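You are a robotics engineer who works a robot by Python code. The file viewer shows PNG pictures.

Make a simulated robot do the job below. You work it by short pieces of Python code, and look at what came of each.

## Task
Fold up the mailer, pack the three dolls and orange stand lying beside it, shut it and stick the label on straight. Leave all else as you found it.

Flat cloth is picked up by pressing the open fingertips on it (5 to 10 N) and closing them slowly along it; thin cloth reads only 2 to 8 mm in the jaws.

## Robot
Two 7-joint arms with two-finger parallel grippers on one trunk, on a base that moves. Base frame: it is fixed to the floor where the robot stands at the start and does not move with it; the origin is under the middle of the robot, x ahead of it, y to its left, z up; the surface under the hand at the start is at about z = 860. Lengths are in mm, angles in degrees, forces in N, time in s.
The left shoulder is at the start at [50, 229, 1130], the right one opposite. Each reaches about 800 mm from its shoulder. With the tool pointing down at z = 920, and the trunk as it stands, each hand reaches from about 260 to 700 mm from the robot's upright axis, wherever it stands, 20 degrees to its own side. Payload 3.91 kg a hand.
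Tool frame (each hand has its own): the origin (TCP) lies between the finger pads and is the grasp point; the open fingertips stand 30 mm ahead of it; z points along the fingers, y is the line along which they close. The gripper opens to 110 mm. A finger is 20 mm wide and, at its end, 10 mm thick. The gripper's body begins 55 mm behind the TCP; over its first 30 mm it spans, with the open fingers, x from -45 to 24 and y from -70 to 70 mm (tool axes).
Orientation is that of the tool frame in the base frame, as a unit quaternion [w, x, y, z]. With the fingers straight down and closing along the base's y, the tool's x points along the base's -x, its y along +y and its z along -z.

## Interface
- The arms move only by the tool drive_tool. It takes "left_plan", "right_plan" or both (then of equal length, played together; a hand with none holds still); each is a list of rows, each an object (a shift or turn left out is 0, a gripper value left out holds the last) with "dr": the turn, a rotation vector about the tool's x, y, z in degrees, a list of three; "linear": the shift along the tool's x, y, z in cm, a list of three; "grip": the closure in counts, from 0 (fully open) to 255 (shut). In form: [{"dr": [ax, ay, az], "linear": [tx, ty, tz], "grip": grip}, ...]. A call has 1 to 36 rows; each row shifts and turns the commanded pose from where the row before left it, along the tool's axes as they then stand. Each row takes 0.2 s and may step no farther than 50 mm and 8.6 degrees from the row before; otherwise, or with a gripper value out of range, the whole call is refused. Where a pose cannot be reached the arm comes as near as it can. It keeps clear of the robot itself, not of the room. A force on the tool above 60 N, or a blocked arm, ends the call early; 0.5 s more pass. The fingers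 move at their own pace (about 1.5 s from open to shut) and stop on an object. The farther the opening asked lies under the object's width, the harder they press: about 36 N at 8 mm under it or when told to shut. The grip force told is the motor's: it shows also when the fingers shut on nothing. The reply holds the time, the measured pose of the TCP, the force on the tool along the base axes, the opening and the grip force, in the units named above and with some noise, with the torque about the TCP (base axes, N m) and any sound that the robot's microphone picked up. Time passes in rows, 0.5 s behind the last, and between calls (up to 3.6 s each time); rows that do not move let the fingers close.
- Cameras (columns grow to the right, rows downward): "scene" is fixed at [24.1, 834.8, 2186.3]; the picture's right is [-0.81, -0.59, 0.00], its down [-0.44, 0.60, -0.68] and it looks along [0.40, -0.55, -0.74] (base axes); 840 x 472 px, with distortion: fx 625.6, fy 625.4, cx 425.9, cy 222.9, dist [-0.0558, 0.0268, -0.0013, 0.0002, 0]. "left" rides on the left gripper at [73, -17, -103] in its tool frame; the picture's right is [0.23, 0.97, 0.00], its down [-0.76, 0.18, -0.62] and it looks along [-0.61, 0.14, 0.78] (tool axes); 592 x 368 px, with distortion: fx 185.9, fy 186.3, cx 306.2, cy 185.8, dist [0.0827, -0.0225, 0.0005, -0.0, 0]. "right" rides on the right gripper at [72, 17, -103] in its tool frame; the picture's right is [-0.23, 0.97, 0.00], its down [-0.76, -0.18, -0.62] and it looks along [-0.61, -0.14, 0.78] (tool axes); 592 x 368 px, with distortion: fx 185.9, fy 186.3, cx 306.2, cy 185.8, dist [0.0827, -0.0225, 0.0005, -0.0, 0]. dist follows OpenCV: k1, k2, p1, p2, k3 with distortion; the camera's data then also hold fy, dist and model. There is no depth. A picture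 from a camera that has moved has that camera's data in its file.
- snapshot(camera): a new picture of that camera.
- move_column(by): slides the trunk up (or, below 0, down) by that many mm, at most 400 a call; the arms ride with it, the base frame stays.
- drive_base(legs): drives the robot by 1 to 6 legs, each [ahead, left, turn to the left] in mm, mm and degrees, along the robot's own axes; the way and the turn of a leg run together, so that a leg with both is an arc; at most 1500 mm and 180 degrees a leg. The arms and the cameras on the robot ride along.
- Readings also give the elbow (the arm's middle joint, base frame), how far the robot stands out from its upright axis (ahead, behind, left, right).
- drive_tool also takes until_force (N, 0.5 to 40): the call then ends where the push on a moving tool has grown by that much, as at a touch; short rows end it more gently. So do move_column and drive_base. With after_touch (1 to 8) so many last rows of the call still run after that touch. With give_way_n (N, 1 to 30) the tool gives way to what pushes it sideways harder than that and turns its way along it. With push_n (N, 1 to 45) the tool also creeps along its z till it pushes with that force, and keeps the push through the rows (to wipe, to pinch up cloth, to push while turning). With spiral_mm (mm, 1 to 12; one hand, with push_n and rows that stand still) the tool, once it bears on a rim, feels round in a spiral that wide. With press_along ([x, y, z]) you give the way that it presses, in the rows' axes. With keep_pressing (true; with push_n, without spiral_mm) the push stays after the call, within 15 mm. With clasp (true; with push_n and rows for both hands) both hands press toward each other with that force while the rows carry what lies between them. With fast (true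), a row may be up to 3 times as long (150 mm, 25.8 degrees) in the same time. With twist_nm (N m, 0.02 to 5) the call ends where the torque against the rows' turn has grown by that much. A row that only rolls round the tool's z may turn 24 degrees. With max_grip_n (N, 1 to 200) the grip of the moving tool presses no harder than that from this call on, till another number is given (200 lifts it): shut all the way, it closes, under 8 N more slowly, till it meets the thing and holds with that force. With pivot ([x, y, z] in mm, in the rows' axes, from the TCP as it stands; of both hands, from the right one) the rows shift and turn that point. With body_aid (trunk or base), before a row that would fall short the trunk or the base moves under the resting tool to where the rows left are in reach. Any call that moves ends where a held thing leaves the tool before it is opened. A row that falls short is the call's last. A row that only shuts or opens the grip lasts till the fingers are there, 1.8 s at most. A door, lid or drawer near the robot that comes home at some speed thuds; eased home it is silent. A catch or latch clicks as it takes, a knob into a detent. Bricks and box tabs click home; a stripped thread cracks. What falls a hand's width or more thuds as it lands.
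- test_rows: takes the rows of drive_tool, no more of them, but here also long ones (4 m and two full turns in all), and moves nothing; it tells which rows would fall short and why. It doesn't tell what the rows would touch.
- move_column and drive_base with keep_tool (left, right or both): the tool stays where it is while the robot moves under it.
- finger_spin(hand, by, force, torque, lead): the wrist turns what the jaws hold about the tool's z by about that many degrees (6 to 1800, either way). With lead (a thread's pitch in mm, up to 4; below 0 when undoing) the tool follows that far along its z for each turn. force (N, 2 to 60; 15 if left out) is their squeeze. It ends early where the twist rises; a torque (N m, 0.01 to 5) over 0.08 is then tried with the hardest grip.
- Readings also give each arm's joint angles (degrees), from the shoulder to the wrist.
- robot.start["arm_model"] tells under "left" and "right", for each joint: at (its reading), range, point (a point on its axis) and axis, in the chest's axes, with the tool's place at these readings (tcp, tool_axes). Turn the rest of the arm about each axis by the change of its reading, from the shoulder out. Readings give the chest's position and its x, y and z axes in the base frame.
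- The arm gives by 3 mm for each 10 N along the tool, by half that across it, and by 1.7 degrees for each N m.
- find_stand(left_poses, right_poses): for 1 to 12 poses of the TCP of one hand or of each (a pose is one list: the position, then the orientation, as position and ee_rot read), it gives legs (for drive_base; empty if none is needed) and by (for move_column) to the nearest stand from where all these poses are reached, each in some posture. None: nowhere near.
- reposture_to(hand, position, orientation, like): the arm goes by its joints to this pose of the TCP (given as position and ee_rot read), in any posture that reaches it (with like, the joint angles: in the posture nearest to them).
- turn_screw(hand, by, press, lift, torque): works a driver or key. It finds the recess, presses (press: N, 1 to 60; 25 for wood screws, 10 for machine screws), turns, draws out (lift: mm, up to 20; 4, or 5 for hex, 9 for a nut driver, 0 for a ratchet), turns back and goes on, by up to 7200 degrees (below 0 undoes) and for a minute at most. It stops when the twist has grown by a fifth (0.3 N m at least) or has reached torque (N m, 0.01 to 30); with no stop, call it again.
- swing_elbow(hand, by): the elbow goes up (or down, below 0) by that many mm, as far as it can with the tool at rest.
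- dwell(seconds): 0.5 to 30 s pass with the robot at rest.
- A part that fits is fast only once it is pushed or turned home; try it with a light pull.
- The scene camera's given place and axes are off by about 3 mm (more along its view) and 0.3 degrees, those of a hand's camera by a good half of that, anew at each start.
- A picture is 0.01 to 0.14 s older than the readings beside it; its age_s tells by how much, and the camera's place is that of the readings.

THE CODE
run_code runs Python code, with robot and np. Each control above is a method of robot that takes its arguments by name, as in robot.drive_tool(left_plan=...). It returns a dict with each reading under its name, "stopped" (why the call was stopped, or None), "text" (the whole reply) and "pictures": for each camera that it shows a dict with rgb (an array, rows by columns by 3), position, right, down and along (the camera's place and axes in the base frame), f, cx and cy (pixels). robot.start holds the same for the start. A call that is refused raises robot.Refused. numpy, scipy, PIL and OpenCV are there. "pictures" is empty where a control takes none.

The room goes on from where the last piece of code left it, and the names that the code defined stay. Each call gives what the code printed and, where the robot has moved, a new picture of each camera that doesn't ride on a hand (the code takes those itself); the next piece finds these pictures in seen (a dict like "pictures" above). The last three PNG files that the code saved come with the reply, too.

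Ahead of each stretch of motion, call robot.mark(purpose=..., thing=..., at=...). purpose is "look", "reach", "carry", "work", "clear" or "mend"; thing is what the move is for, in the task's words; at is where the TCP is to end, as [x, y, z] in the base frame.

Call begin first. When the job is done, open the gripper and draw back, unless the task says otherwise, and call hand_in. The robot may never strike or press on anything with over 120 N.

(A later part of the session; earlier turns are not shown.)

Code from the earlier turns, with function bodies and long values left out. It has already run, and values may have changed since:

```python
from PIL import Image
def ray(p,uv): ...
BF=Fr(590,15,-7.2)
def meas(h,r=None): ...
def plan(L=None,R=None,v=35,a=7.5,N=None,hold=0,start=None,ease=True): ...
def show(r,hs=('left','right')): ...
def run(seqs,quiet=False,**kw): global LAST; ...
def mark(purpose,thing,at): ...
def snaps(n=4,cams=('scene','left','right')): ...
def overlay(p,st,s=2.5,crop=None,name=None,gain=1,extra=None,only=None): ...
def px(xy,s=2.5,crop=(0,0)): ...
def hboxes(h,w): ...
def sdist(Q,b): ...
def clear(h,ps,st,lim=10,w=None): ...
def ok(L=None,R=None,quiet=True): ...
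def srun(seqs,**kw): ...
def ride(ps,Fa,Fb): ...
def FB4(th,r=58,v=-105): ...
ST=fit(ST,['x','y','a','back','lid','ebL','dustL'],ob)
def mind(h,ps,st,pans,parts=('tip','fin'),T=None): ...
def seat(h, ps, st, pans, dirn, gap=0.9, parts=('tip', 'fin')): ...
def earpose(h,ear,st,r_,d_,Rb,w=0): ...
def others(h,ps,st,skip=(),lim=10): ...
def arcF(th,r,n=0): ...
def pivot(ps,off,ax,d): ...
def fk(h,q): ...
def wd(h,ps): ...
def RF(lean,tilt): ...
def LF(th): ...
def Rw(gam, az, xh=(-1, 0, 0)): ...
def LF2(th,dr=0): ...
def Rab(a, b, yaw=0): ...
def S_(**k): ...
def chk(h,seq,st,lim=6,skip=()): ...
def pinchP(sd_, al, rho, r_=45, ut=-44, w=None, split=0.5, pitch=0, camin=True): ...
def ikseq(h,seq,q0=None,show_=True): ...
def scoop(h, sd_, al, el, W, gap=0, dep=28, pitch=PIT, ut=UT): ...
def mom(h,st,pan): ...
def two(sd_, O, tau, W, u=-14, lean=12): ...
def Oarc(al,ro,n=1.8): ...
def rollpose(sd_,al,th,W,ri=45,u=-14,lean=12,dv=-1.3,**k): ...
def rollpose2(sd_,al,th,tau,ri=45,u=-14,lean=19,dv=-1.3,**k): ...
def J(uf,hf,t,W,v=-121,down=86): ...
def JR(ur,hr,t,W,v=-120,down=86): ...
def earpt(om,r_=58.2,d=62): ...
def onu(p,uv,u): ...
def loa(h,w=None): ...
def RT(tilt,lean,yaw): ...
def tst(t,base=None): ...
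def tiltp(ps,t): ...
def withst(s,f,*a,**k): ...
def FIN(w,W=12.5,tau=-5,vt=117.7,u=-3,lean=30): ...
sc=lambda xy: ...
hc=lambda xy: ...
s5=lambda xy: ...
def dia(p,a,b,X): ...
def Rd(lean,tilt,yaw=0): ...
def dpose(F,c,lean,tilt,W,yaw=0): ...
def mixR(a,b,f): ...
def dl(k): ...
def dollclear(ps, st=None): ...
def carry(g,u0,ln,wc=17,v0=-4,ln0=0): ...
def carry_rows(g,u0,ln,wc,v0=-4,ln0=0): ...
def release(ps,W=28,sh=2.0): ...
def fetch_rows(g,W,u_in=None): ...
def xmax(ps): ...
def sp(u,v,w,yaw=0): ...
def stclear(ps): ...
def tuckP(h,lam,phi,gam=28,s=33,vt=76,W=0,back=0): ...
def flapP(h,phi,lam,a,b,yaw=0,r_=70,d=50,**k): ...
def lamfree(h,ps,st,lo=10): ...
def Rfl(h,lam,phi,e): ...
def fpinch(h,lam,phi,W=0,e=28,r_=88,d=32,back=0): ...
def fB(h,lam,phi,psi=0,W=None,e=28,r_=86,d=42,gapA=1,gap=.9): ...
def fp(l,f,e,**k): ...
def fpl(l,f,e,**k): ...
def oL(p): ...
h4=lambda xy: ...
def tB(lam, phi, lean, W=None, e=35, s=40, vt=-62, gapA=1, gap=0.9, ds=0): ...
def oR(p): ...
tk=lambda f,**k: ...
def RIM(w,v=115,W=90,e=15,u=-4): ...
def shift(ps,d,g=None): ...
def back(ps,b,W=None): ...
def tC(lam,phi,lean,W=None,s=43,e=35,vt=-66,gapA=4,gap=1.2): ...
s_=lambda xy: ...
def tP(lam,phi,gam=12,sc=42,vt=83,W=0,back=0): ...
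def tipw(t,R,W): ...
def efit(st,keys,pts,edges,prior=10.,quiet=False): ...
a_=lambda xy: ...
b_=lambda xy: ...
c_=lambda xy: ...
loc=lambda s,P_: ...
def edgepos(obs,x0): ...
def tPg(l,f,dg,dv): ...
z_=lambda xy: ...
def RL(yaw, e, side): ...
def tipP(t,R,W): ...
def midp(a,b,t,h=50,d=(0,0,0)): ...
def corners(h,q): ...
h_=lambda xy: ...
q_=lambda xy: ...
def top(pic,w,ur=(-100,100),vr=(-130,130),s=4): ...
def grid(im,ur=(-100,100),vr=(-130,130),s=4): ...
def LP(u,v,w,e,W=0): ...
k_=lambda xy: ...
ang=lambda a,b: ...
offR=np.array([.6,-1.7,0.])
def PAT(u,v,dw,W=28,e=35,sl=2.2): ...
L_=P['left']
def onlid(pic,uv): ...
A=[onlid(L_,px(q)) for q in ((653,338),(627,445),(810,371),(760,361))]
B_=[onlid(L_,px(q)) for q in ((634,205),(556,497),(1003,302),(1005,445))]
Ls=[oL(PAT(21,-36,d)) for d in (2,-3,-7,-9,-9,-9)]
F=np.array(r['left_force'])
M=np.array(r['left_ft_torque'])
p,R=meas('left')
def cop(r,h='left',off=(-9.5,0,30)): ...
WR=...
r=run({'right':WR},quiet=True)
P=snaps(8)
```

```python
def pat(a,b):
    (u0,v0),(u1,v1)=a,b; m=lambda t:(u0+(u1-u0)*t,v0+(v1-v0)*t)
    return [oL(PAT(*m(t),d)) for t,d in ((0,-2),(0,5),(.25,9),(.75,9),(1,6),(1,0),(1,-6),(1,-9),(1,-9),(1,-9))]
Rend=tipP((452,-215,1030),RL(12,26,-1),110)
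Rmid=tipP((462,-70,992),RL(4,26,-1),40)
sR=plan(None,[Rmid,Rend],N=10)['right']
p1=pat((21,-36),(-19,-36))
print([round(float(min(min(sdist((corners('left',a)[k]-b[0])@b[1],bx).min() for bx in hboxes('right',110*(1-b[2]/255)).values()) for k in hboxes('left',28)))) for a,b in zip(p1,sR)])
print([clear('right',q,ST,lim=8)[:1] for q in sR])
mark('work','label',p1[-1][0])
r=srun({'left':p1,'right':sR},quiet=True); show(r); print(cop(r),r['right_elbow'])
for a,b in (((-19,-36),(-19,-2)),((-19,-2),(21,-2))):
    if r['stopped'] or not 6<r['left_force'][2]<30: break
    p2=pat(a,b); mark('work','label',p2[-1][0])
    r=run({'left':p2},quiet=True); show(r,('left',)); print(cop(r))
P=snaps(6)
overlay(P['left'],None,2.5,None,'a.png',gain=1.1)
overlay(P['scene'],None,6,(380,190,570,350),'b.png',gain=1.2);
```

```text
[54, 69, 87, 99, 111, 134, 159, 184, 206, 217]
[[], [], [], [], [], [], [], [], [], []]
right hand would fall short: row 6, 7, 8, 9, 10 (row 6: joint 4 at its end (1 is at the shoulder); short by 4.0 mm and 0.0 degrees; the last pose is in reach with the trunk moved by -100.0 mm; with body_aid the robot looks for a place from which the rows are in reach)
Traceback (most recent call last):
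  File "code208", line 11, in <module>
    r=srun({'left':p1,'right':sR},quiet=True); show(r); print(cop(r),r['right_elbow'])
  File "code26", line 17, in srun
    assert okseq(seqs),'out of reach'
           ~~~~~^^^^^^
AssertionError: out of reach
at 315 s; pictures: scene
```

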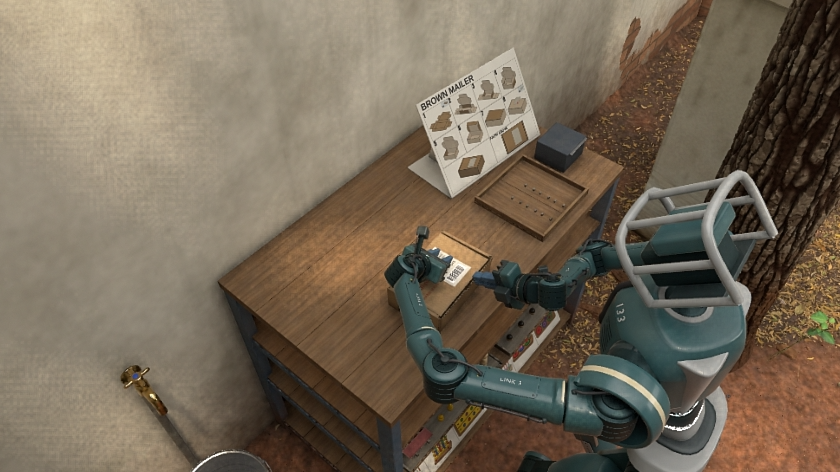

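```python
Rend=tipP((505,-205,1030),RL(32,32,-1),110)
Rmid=tipP((478,-70,996),RL(14,28,-1),40)
sR=plan(None,[Rmid,Rend],N=10)['right']
print([wd('right',q) for q in sR])
print([round(float(min(min(sdist((corners('left',a)[k]-b[0])@b[1],bx).min() for bx in hboxes('right',110*(1-b[2]/255)).values()) for k in hboxes('left',28)))) for a,b in zip(p1,sR)])
cl=[clear('right',q,ST,lim=10)[:1] for q in sR]; print(cl,[round(np.vstack(list(corners('right',q).values()))[:,2].min()) for q in sR])
assert not any(cl)
mark('work','label',p1[-1][0])
r=srun({'left':p1,'right':sR},quiet=True); show(r); print(cop(r),r['right_elbow'])
for a,b in (((-19,-36),(-19,-2)),((-19,-2),(21,-2))):
    if r['stopped'] or not 6<r['left_force'][2]<30: break
    p2=pat(a,b); mark('work','label',p2[-1][0])
    r=run({'left':p2},quiet=True); show(r,('left',)); print(cop(r))
P=snaps(6)
overlay(P['left'],None,2.5,None,'a.png',gain=1.1)
overlay(P['scene'],None,6,(380,190,570,350),'b.png',gain=1.2);
```

```text
[328, 304, 281, 267, 264, 266, 274, 286, 300, 309]
[52, 64, 81, 86, 97, 119, 144, 169, 190, 202]
[[], [], [], [], [], [], [], [], [], []] [940, 951, 964, 970, 971, 972, 973, 974, 975, 975]
t 317.9 stopped: None {}
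left tipB [-20.2 -42.9  78.5] err [-0.8 -0.2 10.2] rot 0.8 F [-0.2, 0.4, 16.8] w 28.1 gf 0.1 q [86.1, 30.5, -96.8, 77.6, -41.5, 44.7, -68.0]
right tipB [ -64.1 -228.6  169.2] err [0.1 1.8 1.1] rot 0.3 F [0.3, 0.6, -0.1] w 109.9 gf 0.0 q [41.1, 65.2, -30.6, 127.4, 63.4, -56.4, -69.0]
  > left joints allow a turn about the tool's z of: [110.0, -280.0]
  > right joints allow a turn about the tool's z of: [290.0, -110.0]
(np.float64(-3.2), np.float64(0.4)) [153.1, -506.3, 1041.3]
t 320.0 stopped: None {}
left tipB [-20.8  -9.1  78.4] err [-1.4 -0.5 10.1] rot 0.7 F [-1.2, -0.1, 15.7] w 28.1 gf 0.0 q [85.8, 34.9, -96.4, 78.8, -40.5, 47.3, -70.8]
  > left joints allow a turn about the tool's z of: [110.0, -280.0]
(np.float64(0.9), np.float64(1.7))
t 322.1 stopped: None {}
left tipB [ 19.8 -10.5  77. ] err [-0.8 -1.9  7.2] rot 0.7 F [-1.5, 0.4, 13.2] w 28.1 gf 0.1 q [84.3, 28.4, -93.4, 64.5, -39.0, 54.4, -75.2]
  > left joints allow a turn about the tool's z of: [100.0, -280.0]
(np.float64(1.1), np.float64(-0.3))
at 322 s; pictures: scene, a.png, b.png
```

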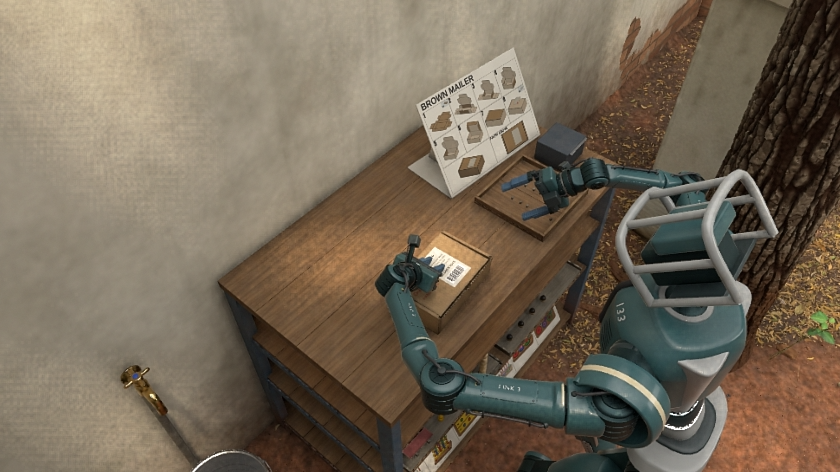

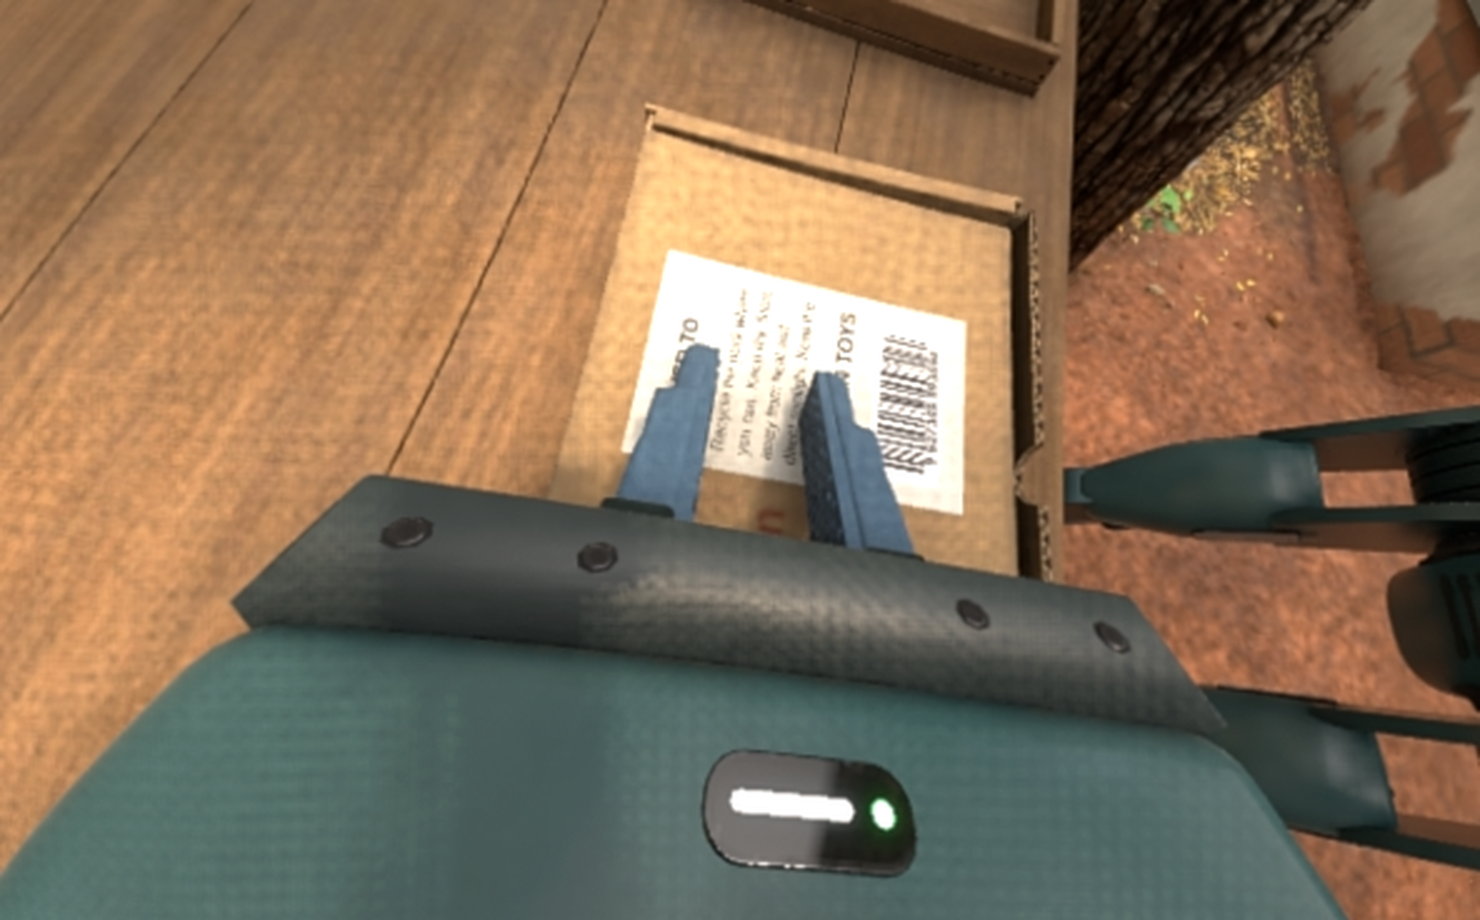

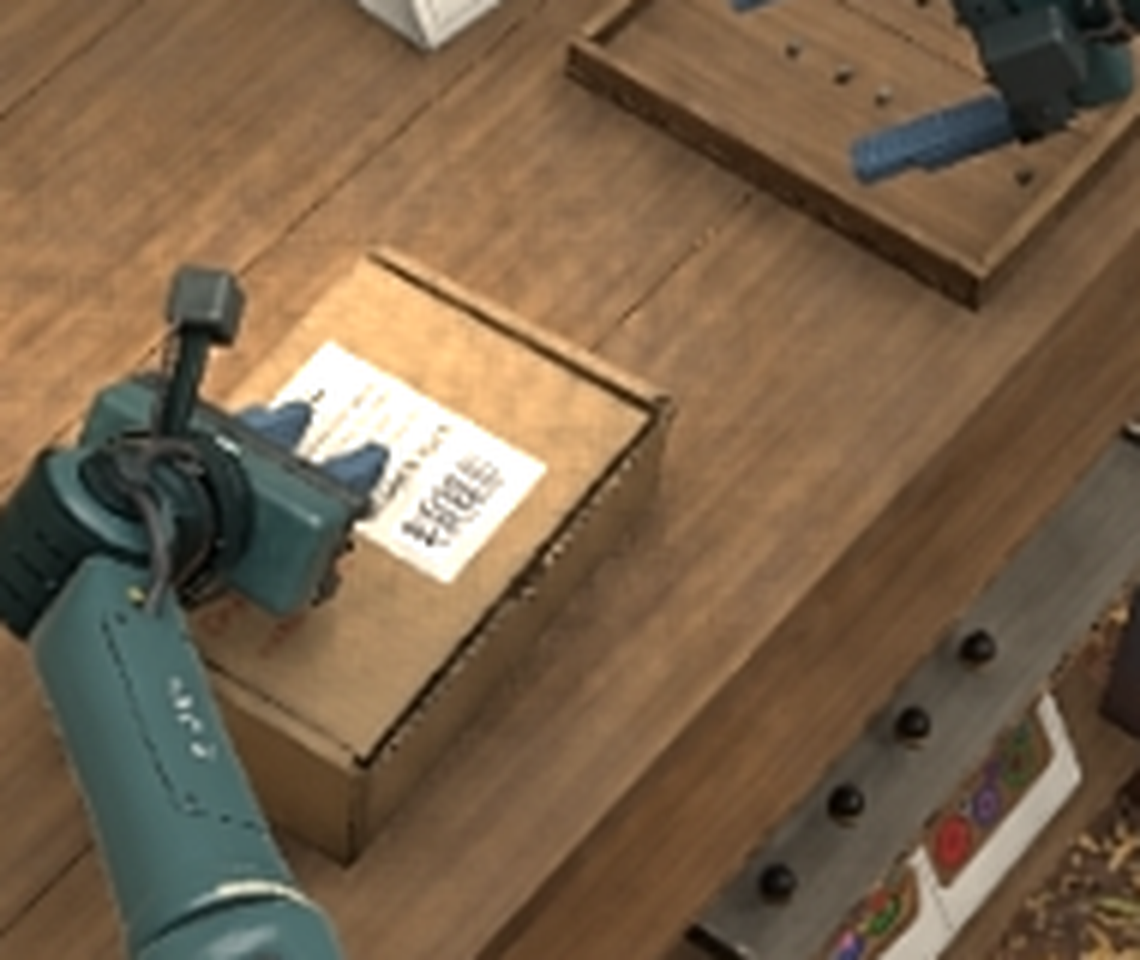

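```python
WL=[oL(PAT(21,0,18,W=30)),oL(PAT(12,60,75,W=65)),oL(PAT(-20,170,125,W=110,e=38))]
sq=plan(WL,None,v=32)
print([clear('left',q,ST,lim=8)[:1] for q in sq['left']])
mark('clear','label',WL[-1][0])
r=srun(sq,quiet=True); show(r)
P=snaps(8)
overlay(P['left'],None,2.5,None,'a.png',gain=1.1)
overlay(P['scene'],None,6,(360,190,550,350),'b.png',gain=1.2)
Image.fromarray(grid(top(P['left'],70.3))).save('c.png')
```

```text
[[(3.7, 'tip+', 'lid', (228, -1))], [], [], [], [], [], [], [], []]
t 324.9 stopped: None {}
left tipB [-19.6 163.3 201.5] err [ 0.9  0.1 -0.2] rot 0.7 F [0.6, 0.0, 0.3] w 109.7 gf 0.0 q [101.2, 51.2, -95.0, 73.6, -36.2, 74.7, -72.0]
right tipB [ -64.4 -229.2  167.2] err [-0.1  1.1 -0.8] rot 0.4 F [0.2, 0.6, 0.5] w 109.9 gf 0.1 q [41.8, 65.2, -30.5, 127.1, 64.6, -56.7, -69.8]
  > left joints allow a turn about the tool's z of: [110.0, -260.0]
at 325 s; pictures: scene, a.png, b.png, c.png
```

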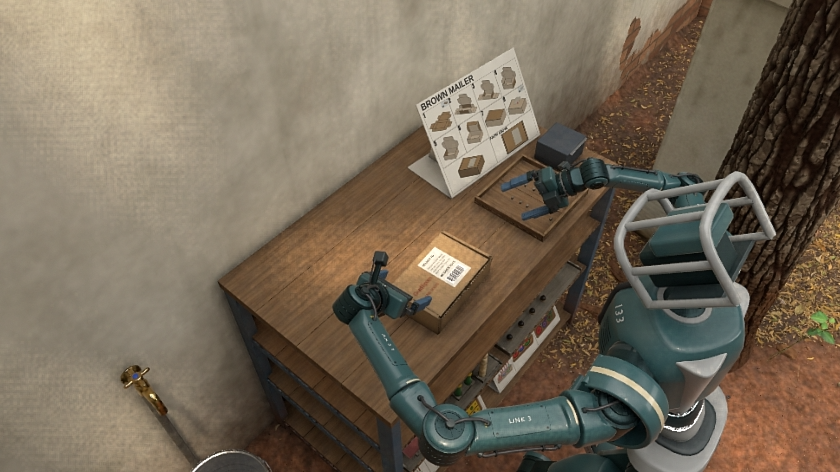

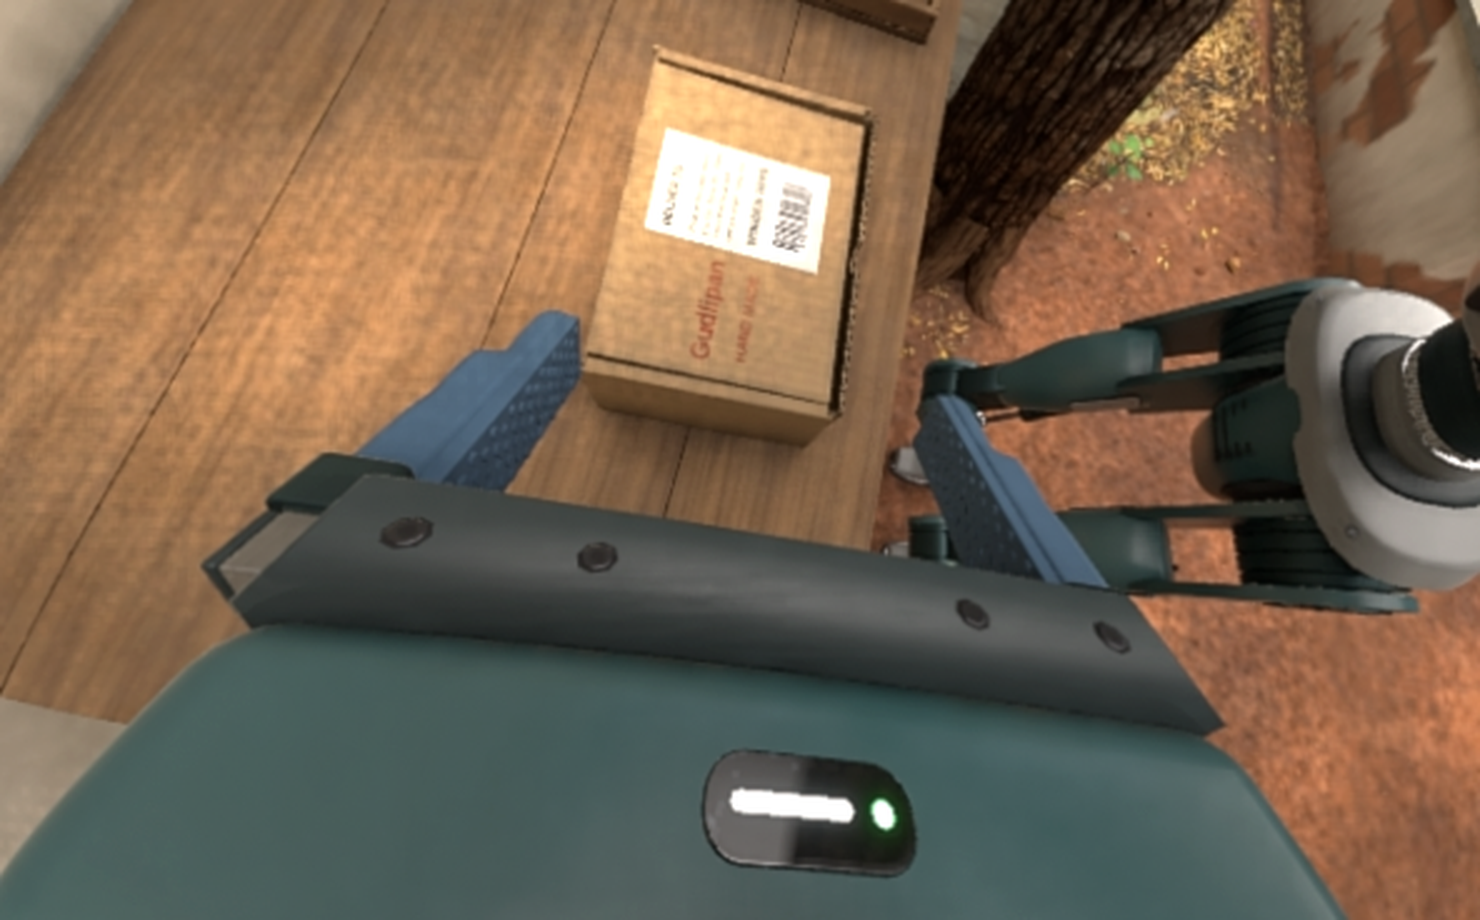

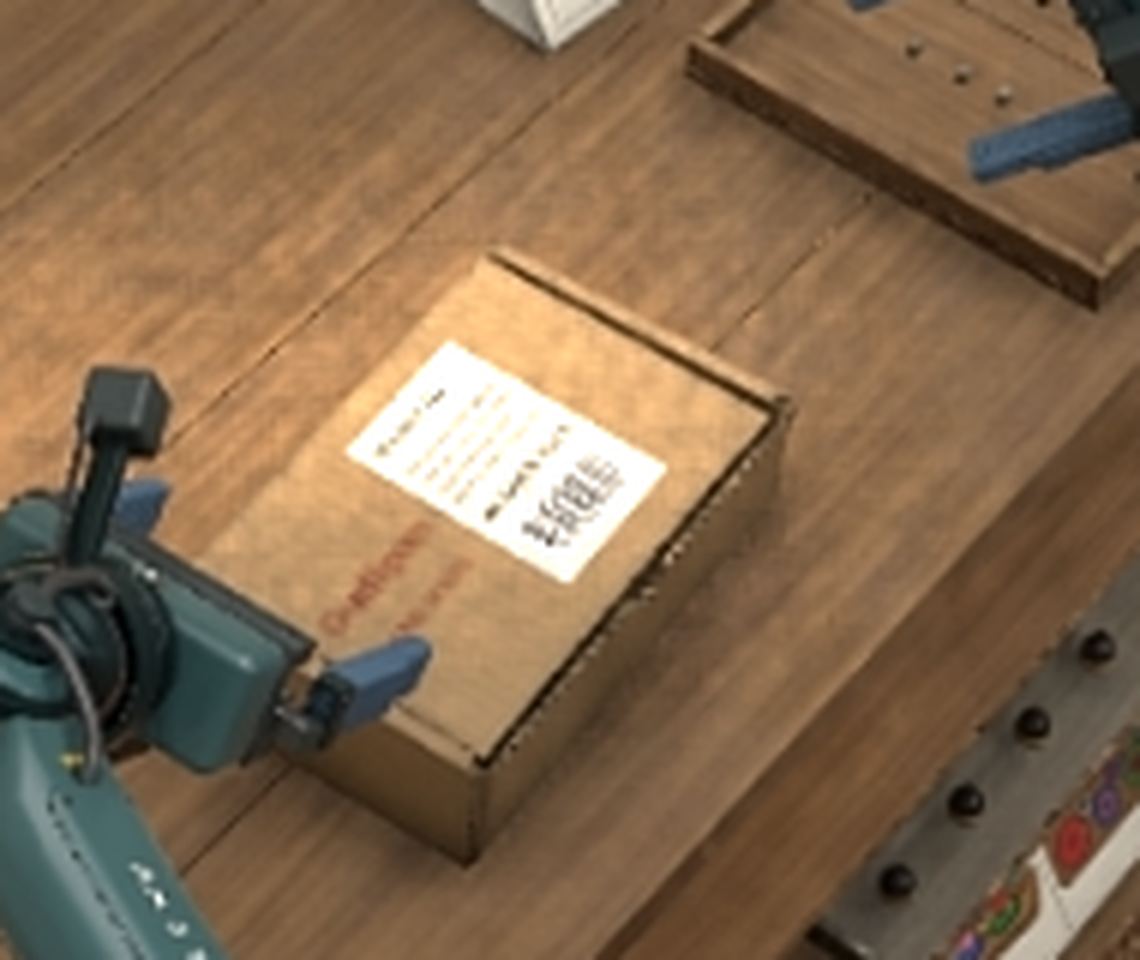

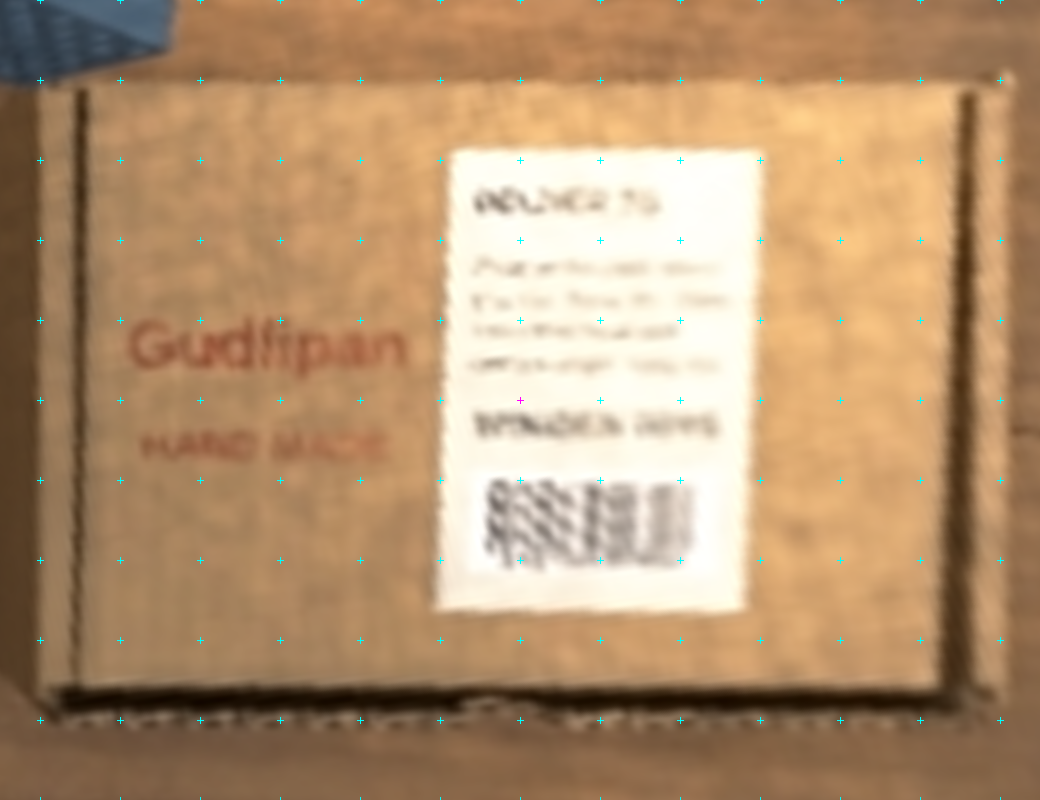

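```python
L_=P['left']
A=[onlid(L_,px(q)) for q in ((645,228),(667,128),(830,177),(816,273))]; Bx=[onlid(L_,px(q)) for q in ((588,352),(658,62),(864,126),(831,404))]
print(np.round(A,1)); print(np.round(Bx,1))
f=lambda Q:np.array([ang(Q[0],Q[1])-90,ang(Q[1],Q[2]),ang(Q[3],Q[2])-90,ang(Q[0],Q[3])])
print('label',f(A),'lid',f(Bx),'skew',(f(A)-f(Bx)).mean().round(2))
a=robot.start['pictures']['scene']['rgb']; b=np.clip(P['scene']['rgb'],0,255).astype(np.uint8)
Image.fromarray(np.vstack([a,b])).resize((1260,1416),Image.LANCZOS).save('a.png')
overlay(P['right'],None,2.5,None,'b.png',gain=1.1);
```

```text
[[ 61.6  18.6  71.8]
 [ 61.6 -58.6  71.8]
 [-52.8 -58.6  67.5]
 [-52.3  18.4  67.5]]
[[  77.   109.2   72.4]
 [  76.3 -107.2   72.4]
 [ -72.8 -109.    66.7]
 [ -73.6  109.    66.7]]
label [ 0.   0.  -0.4  0.1] lid [-0.2  0.7  0.2  0.1] skew -0.28
at 325 s; pictures: a.png, b.png
```

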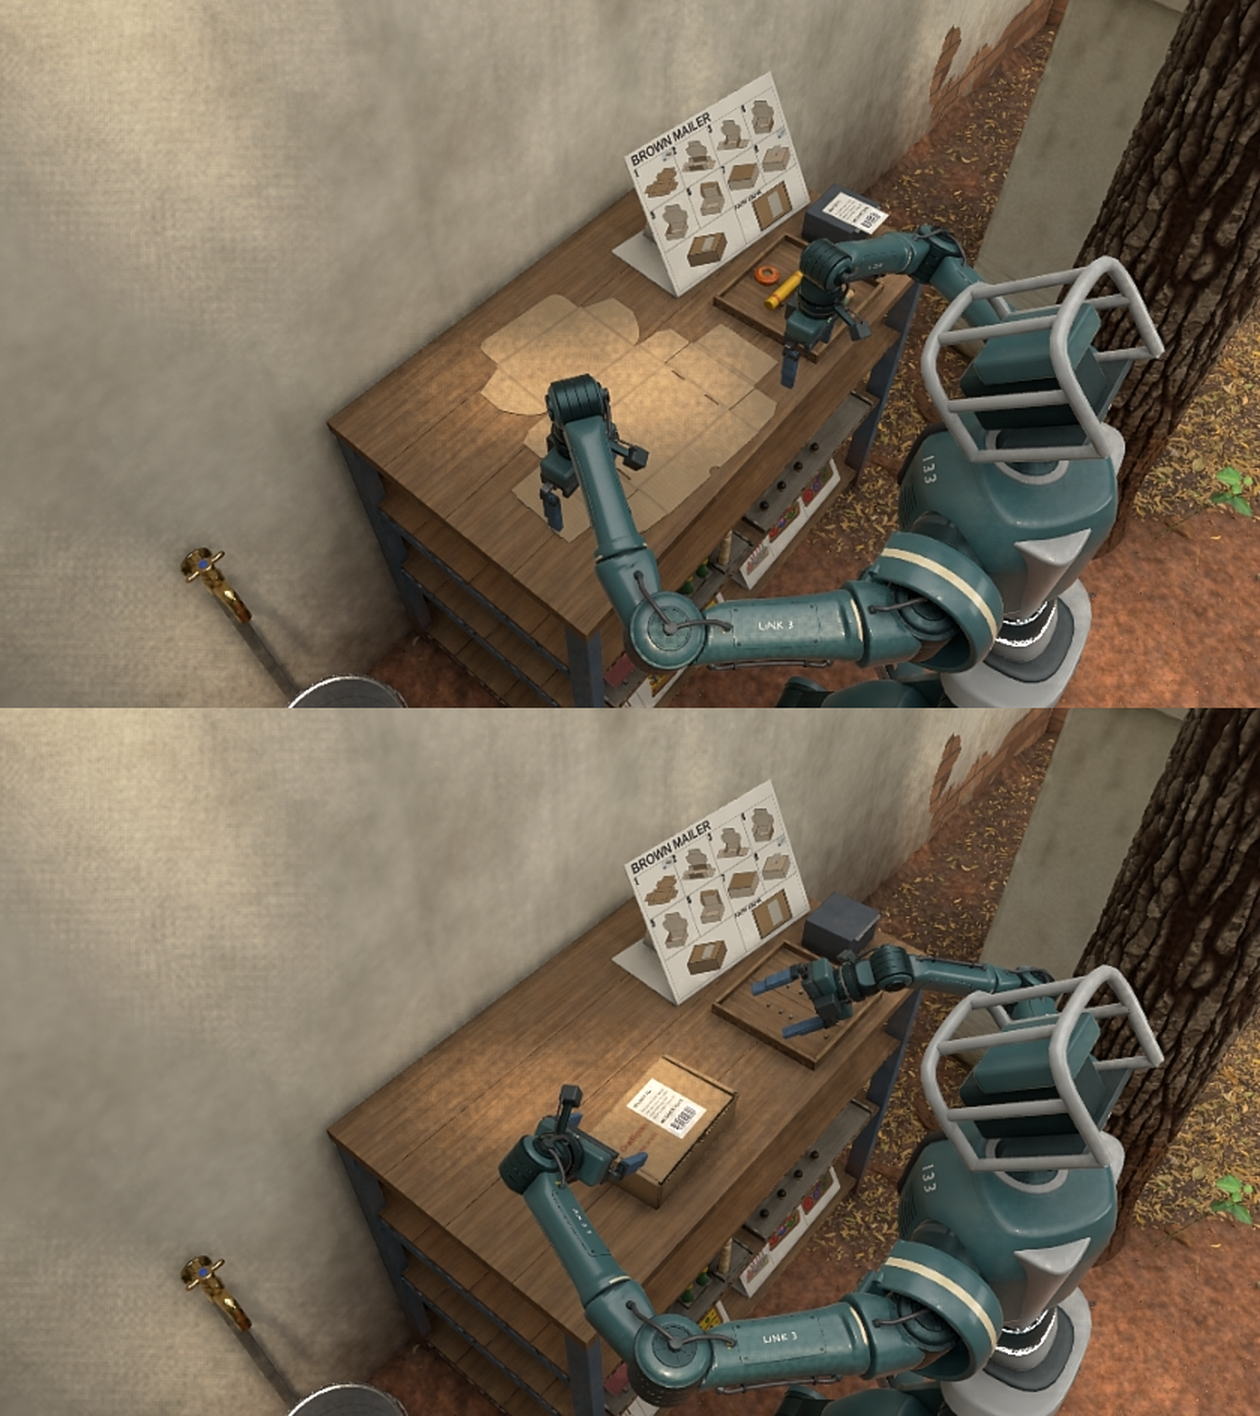

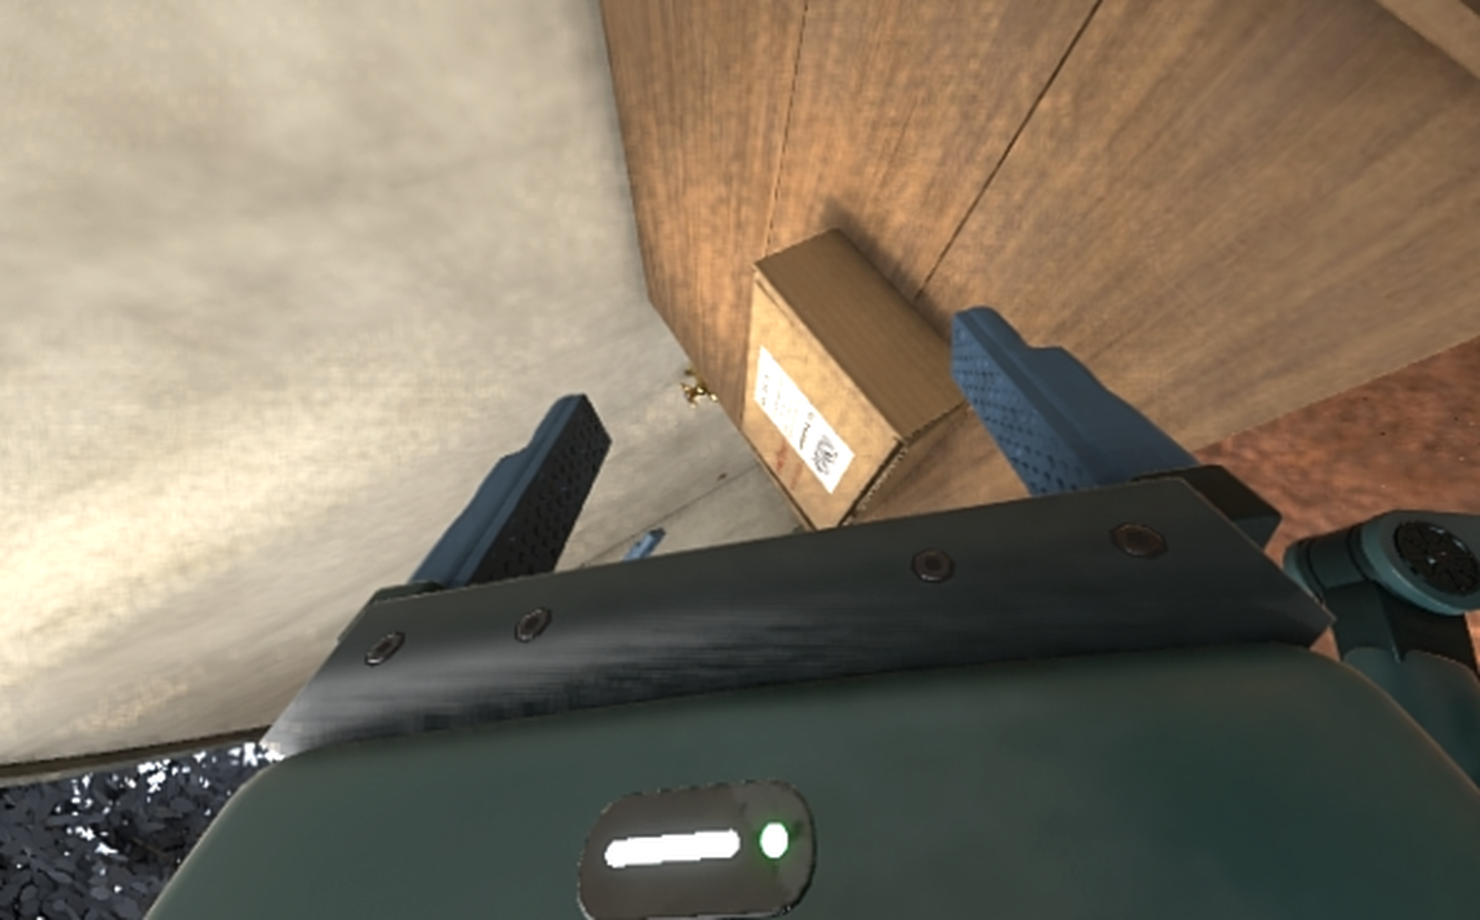

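Request:
hand_in()

```text
Handed in.
```

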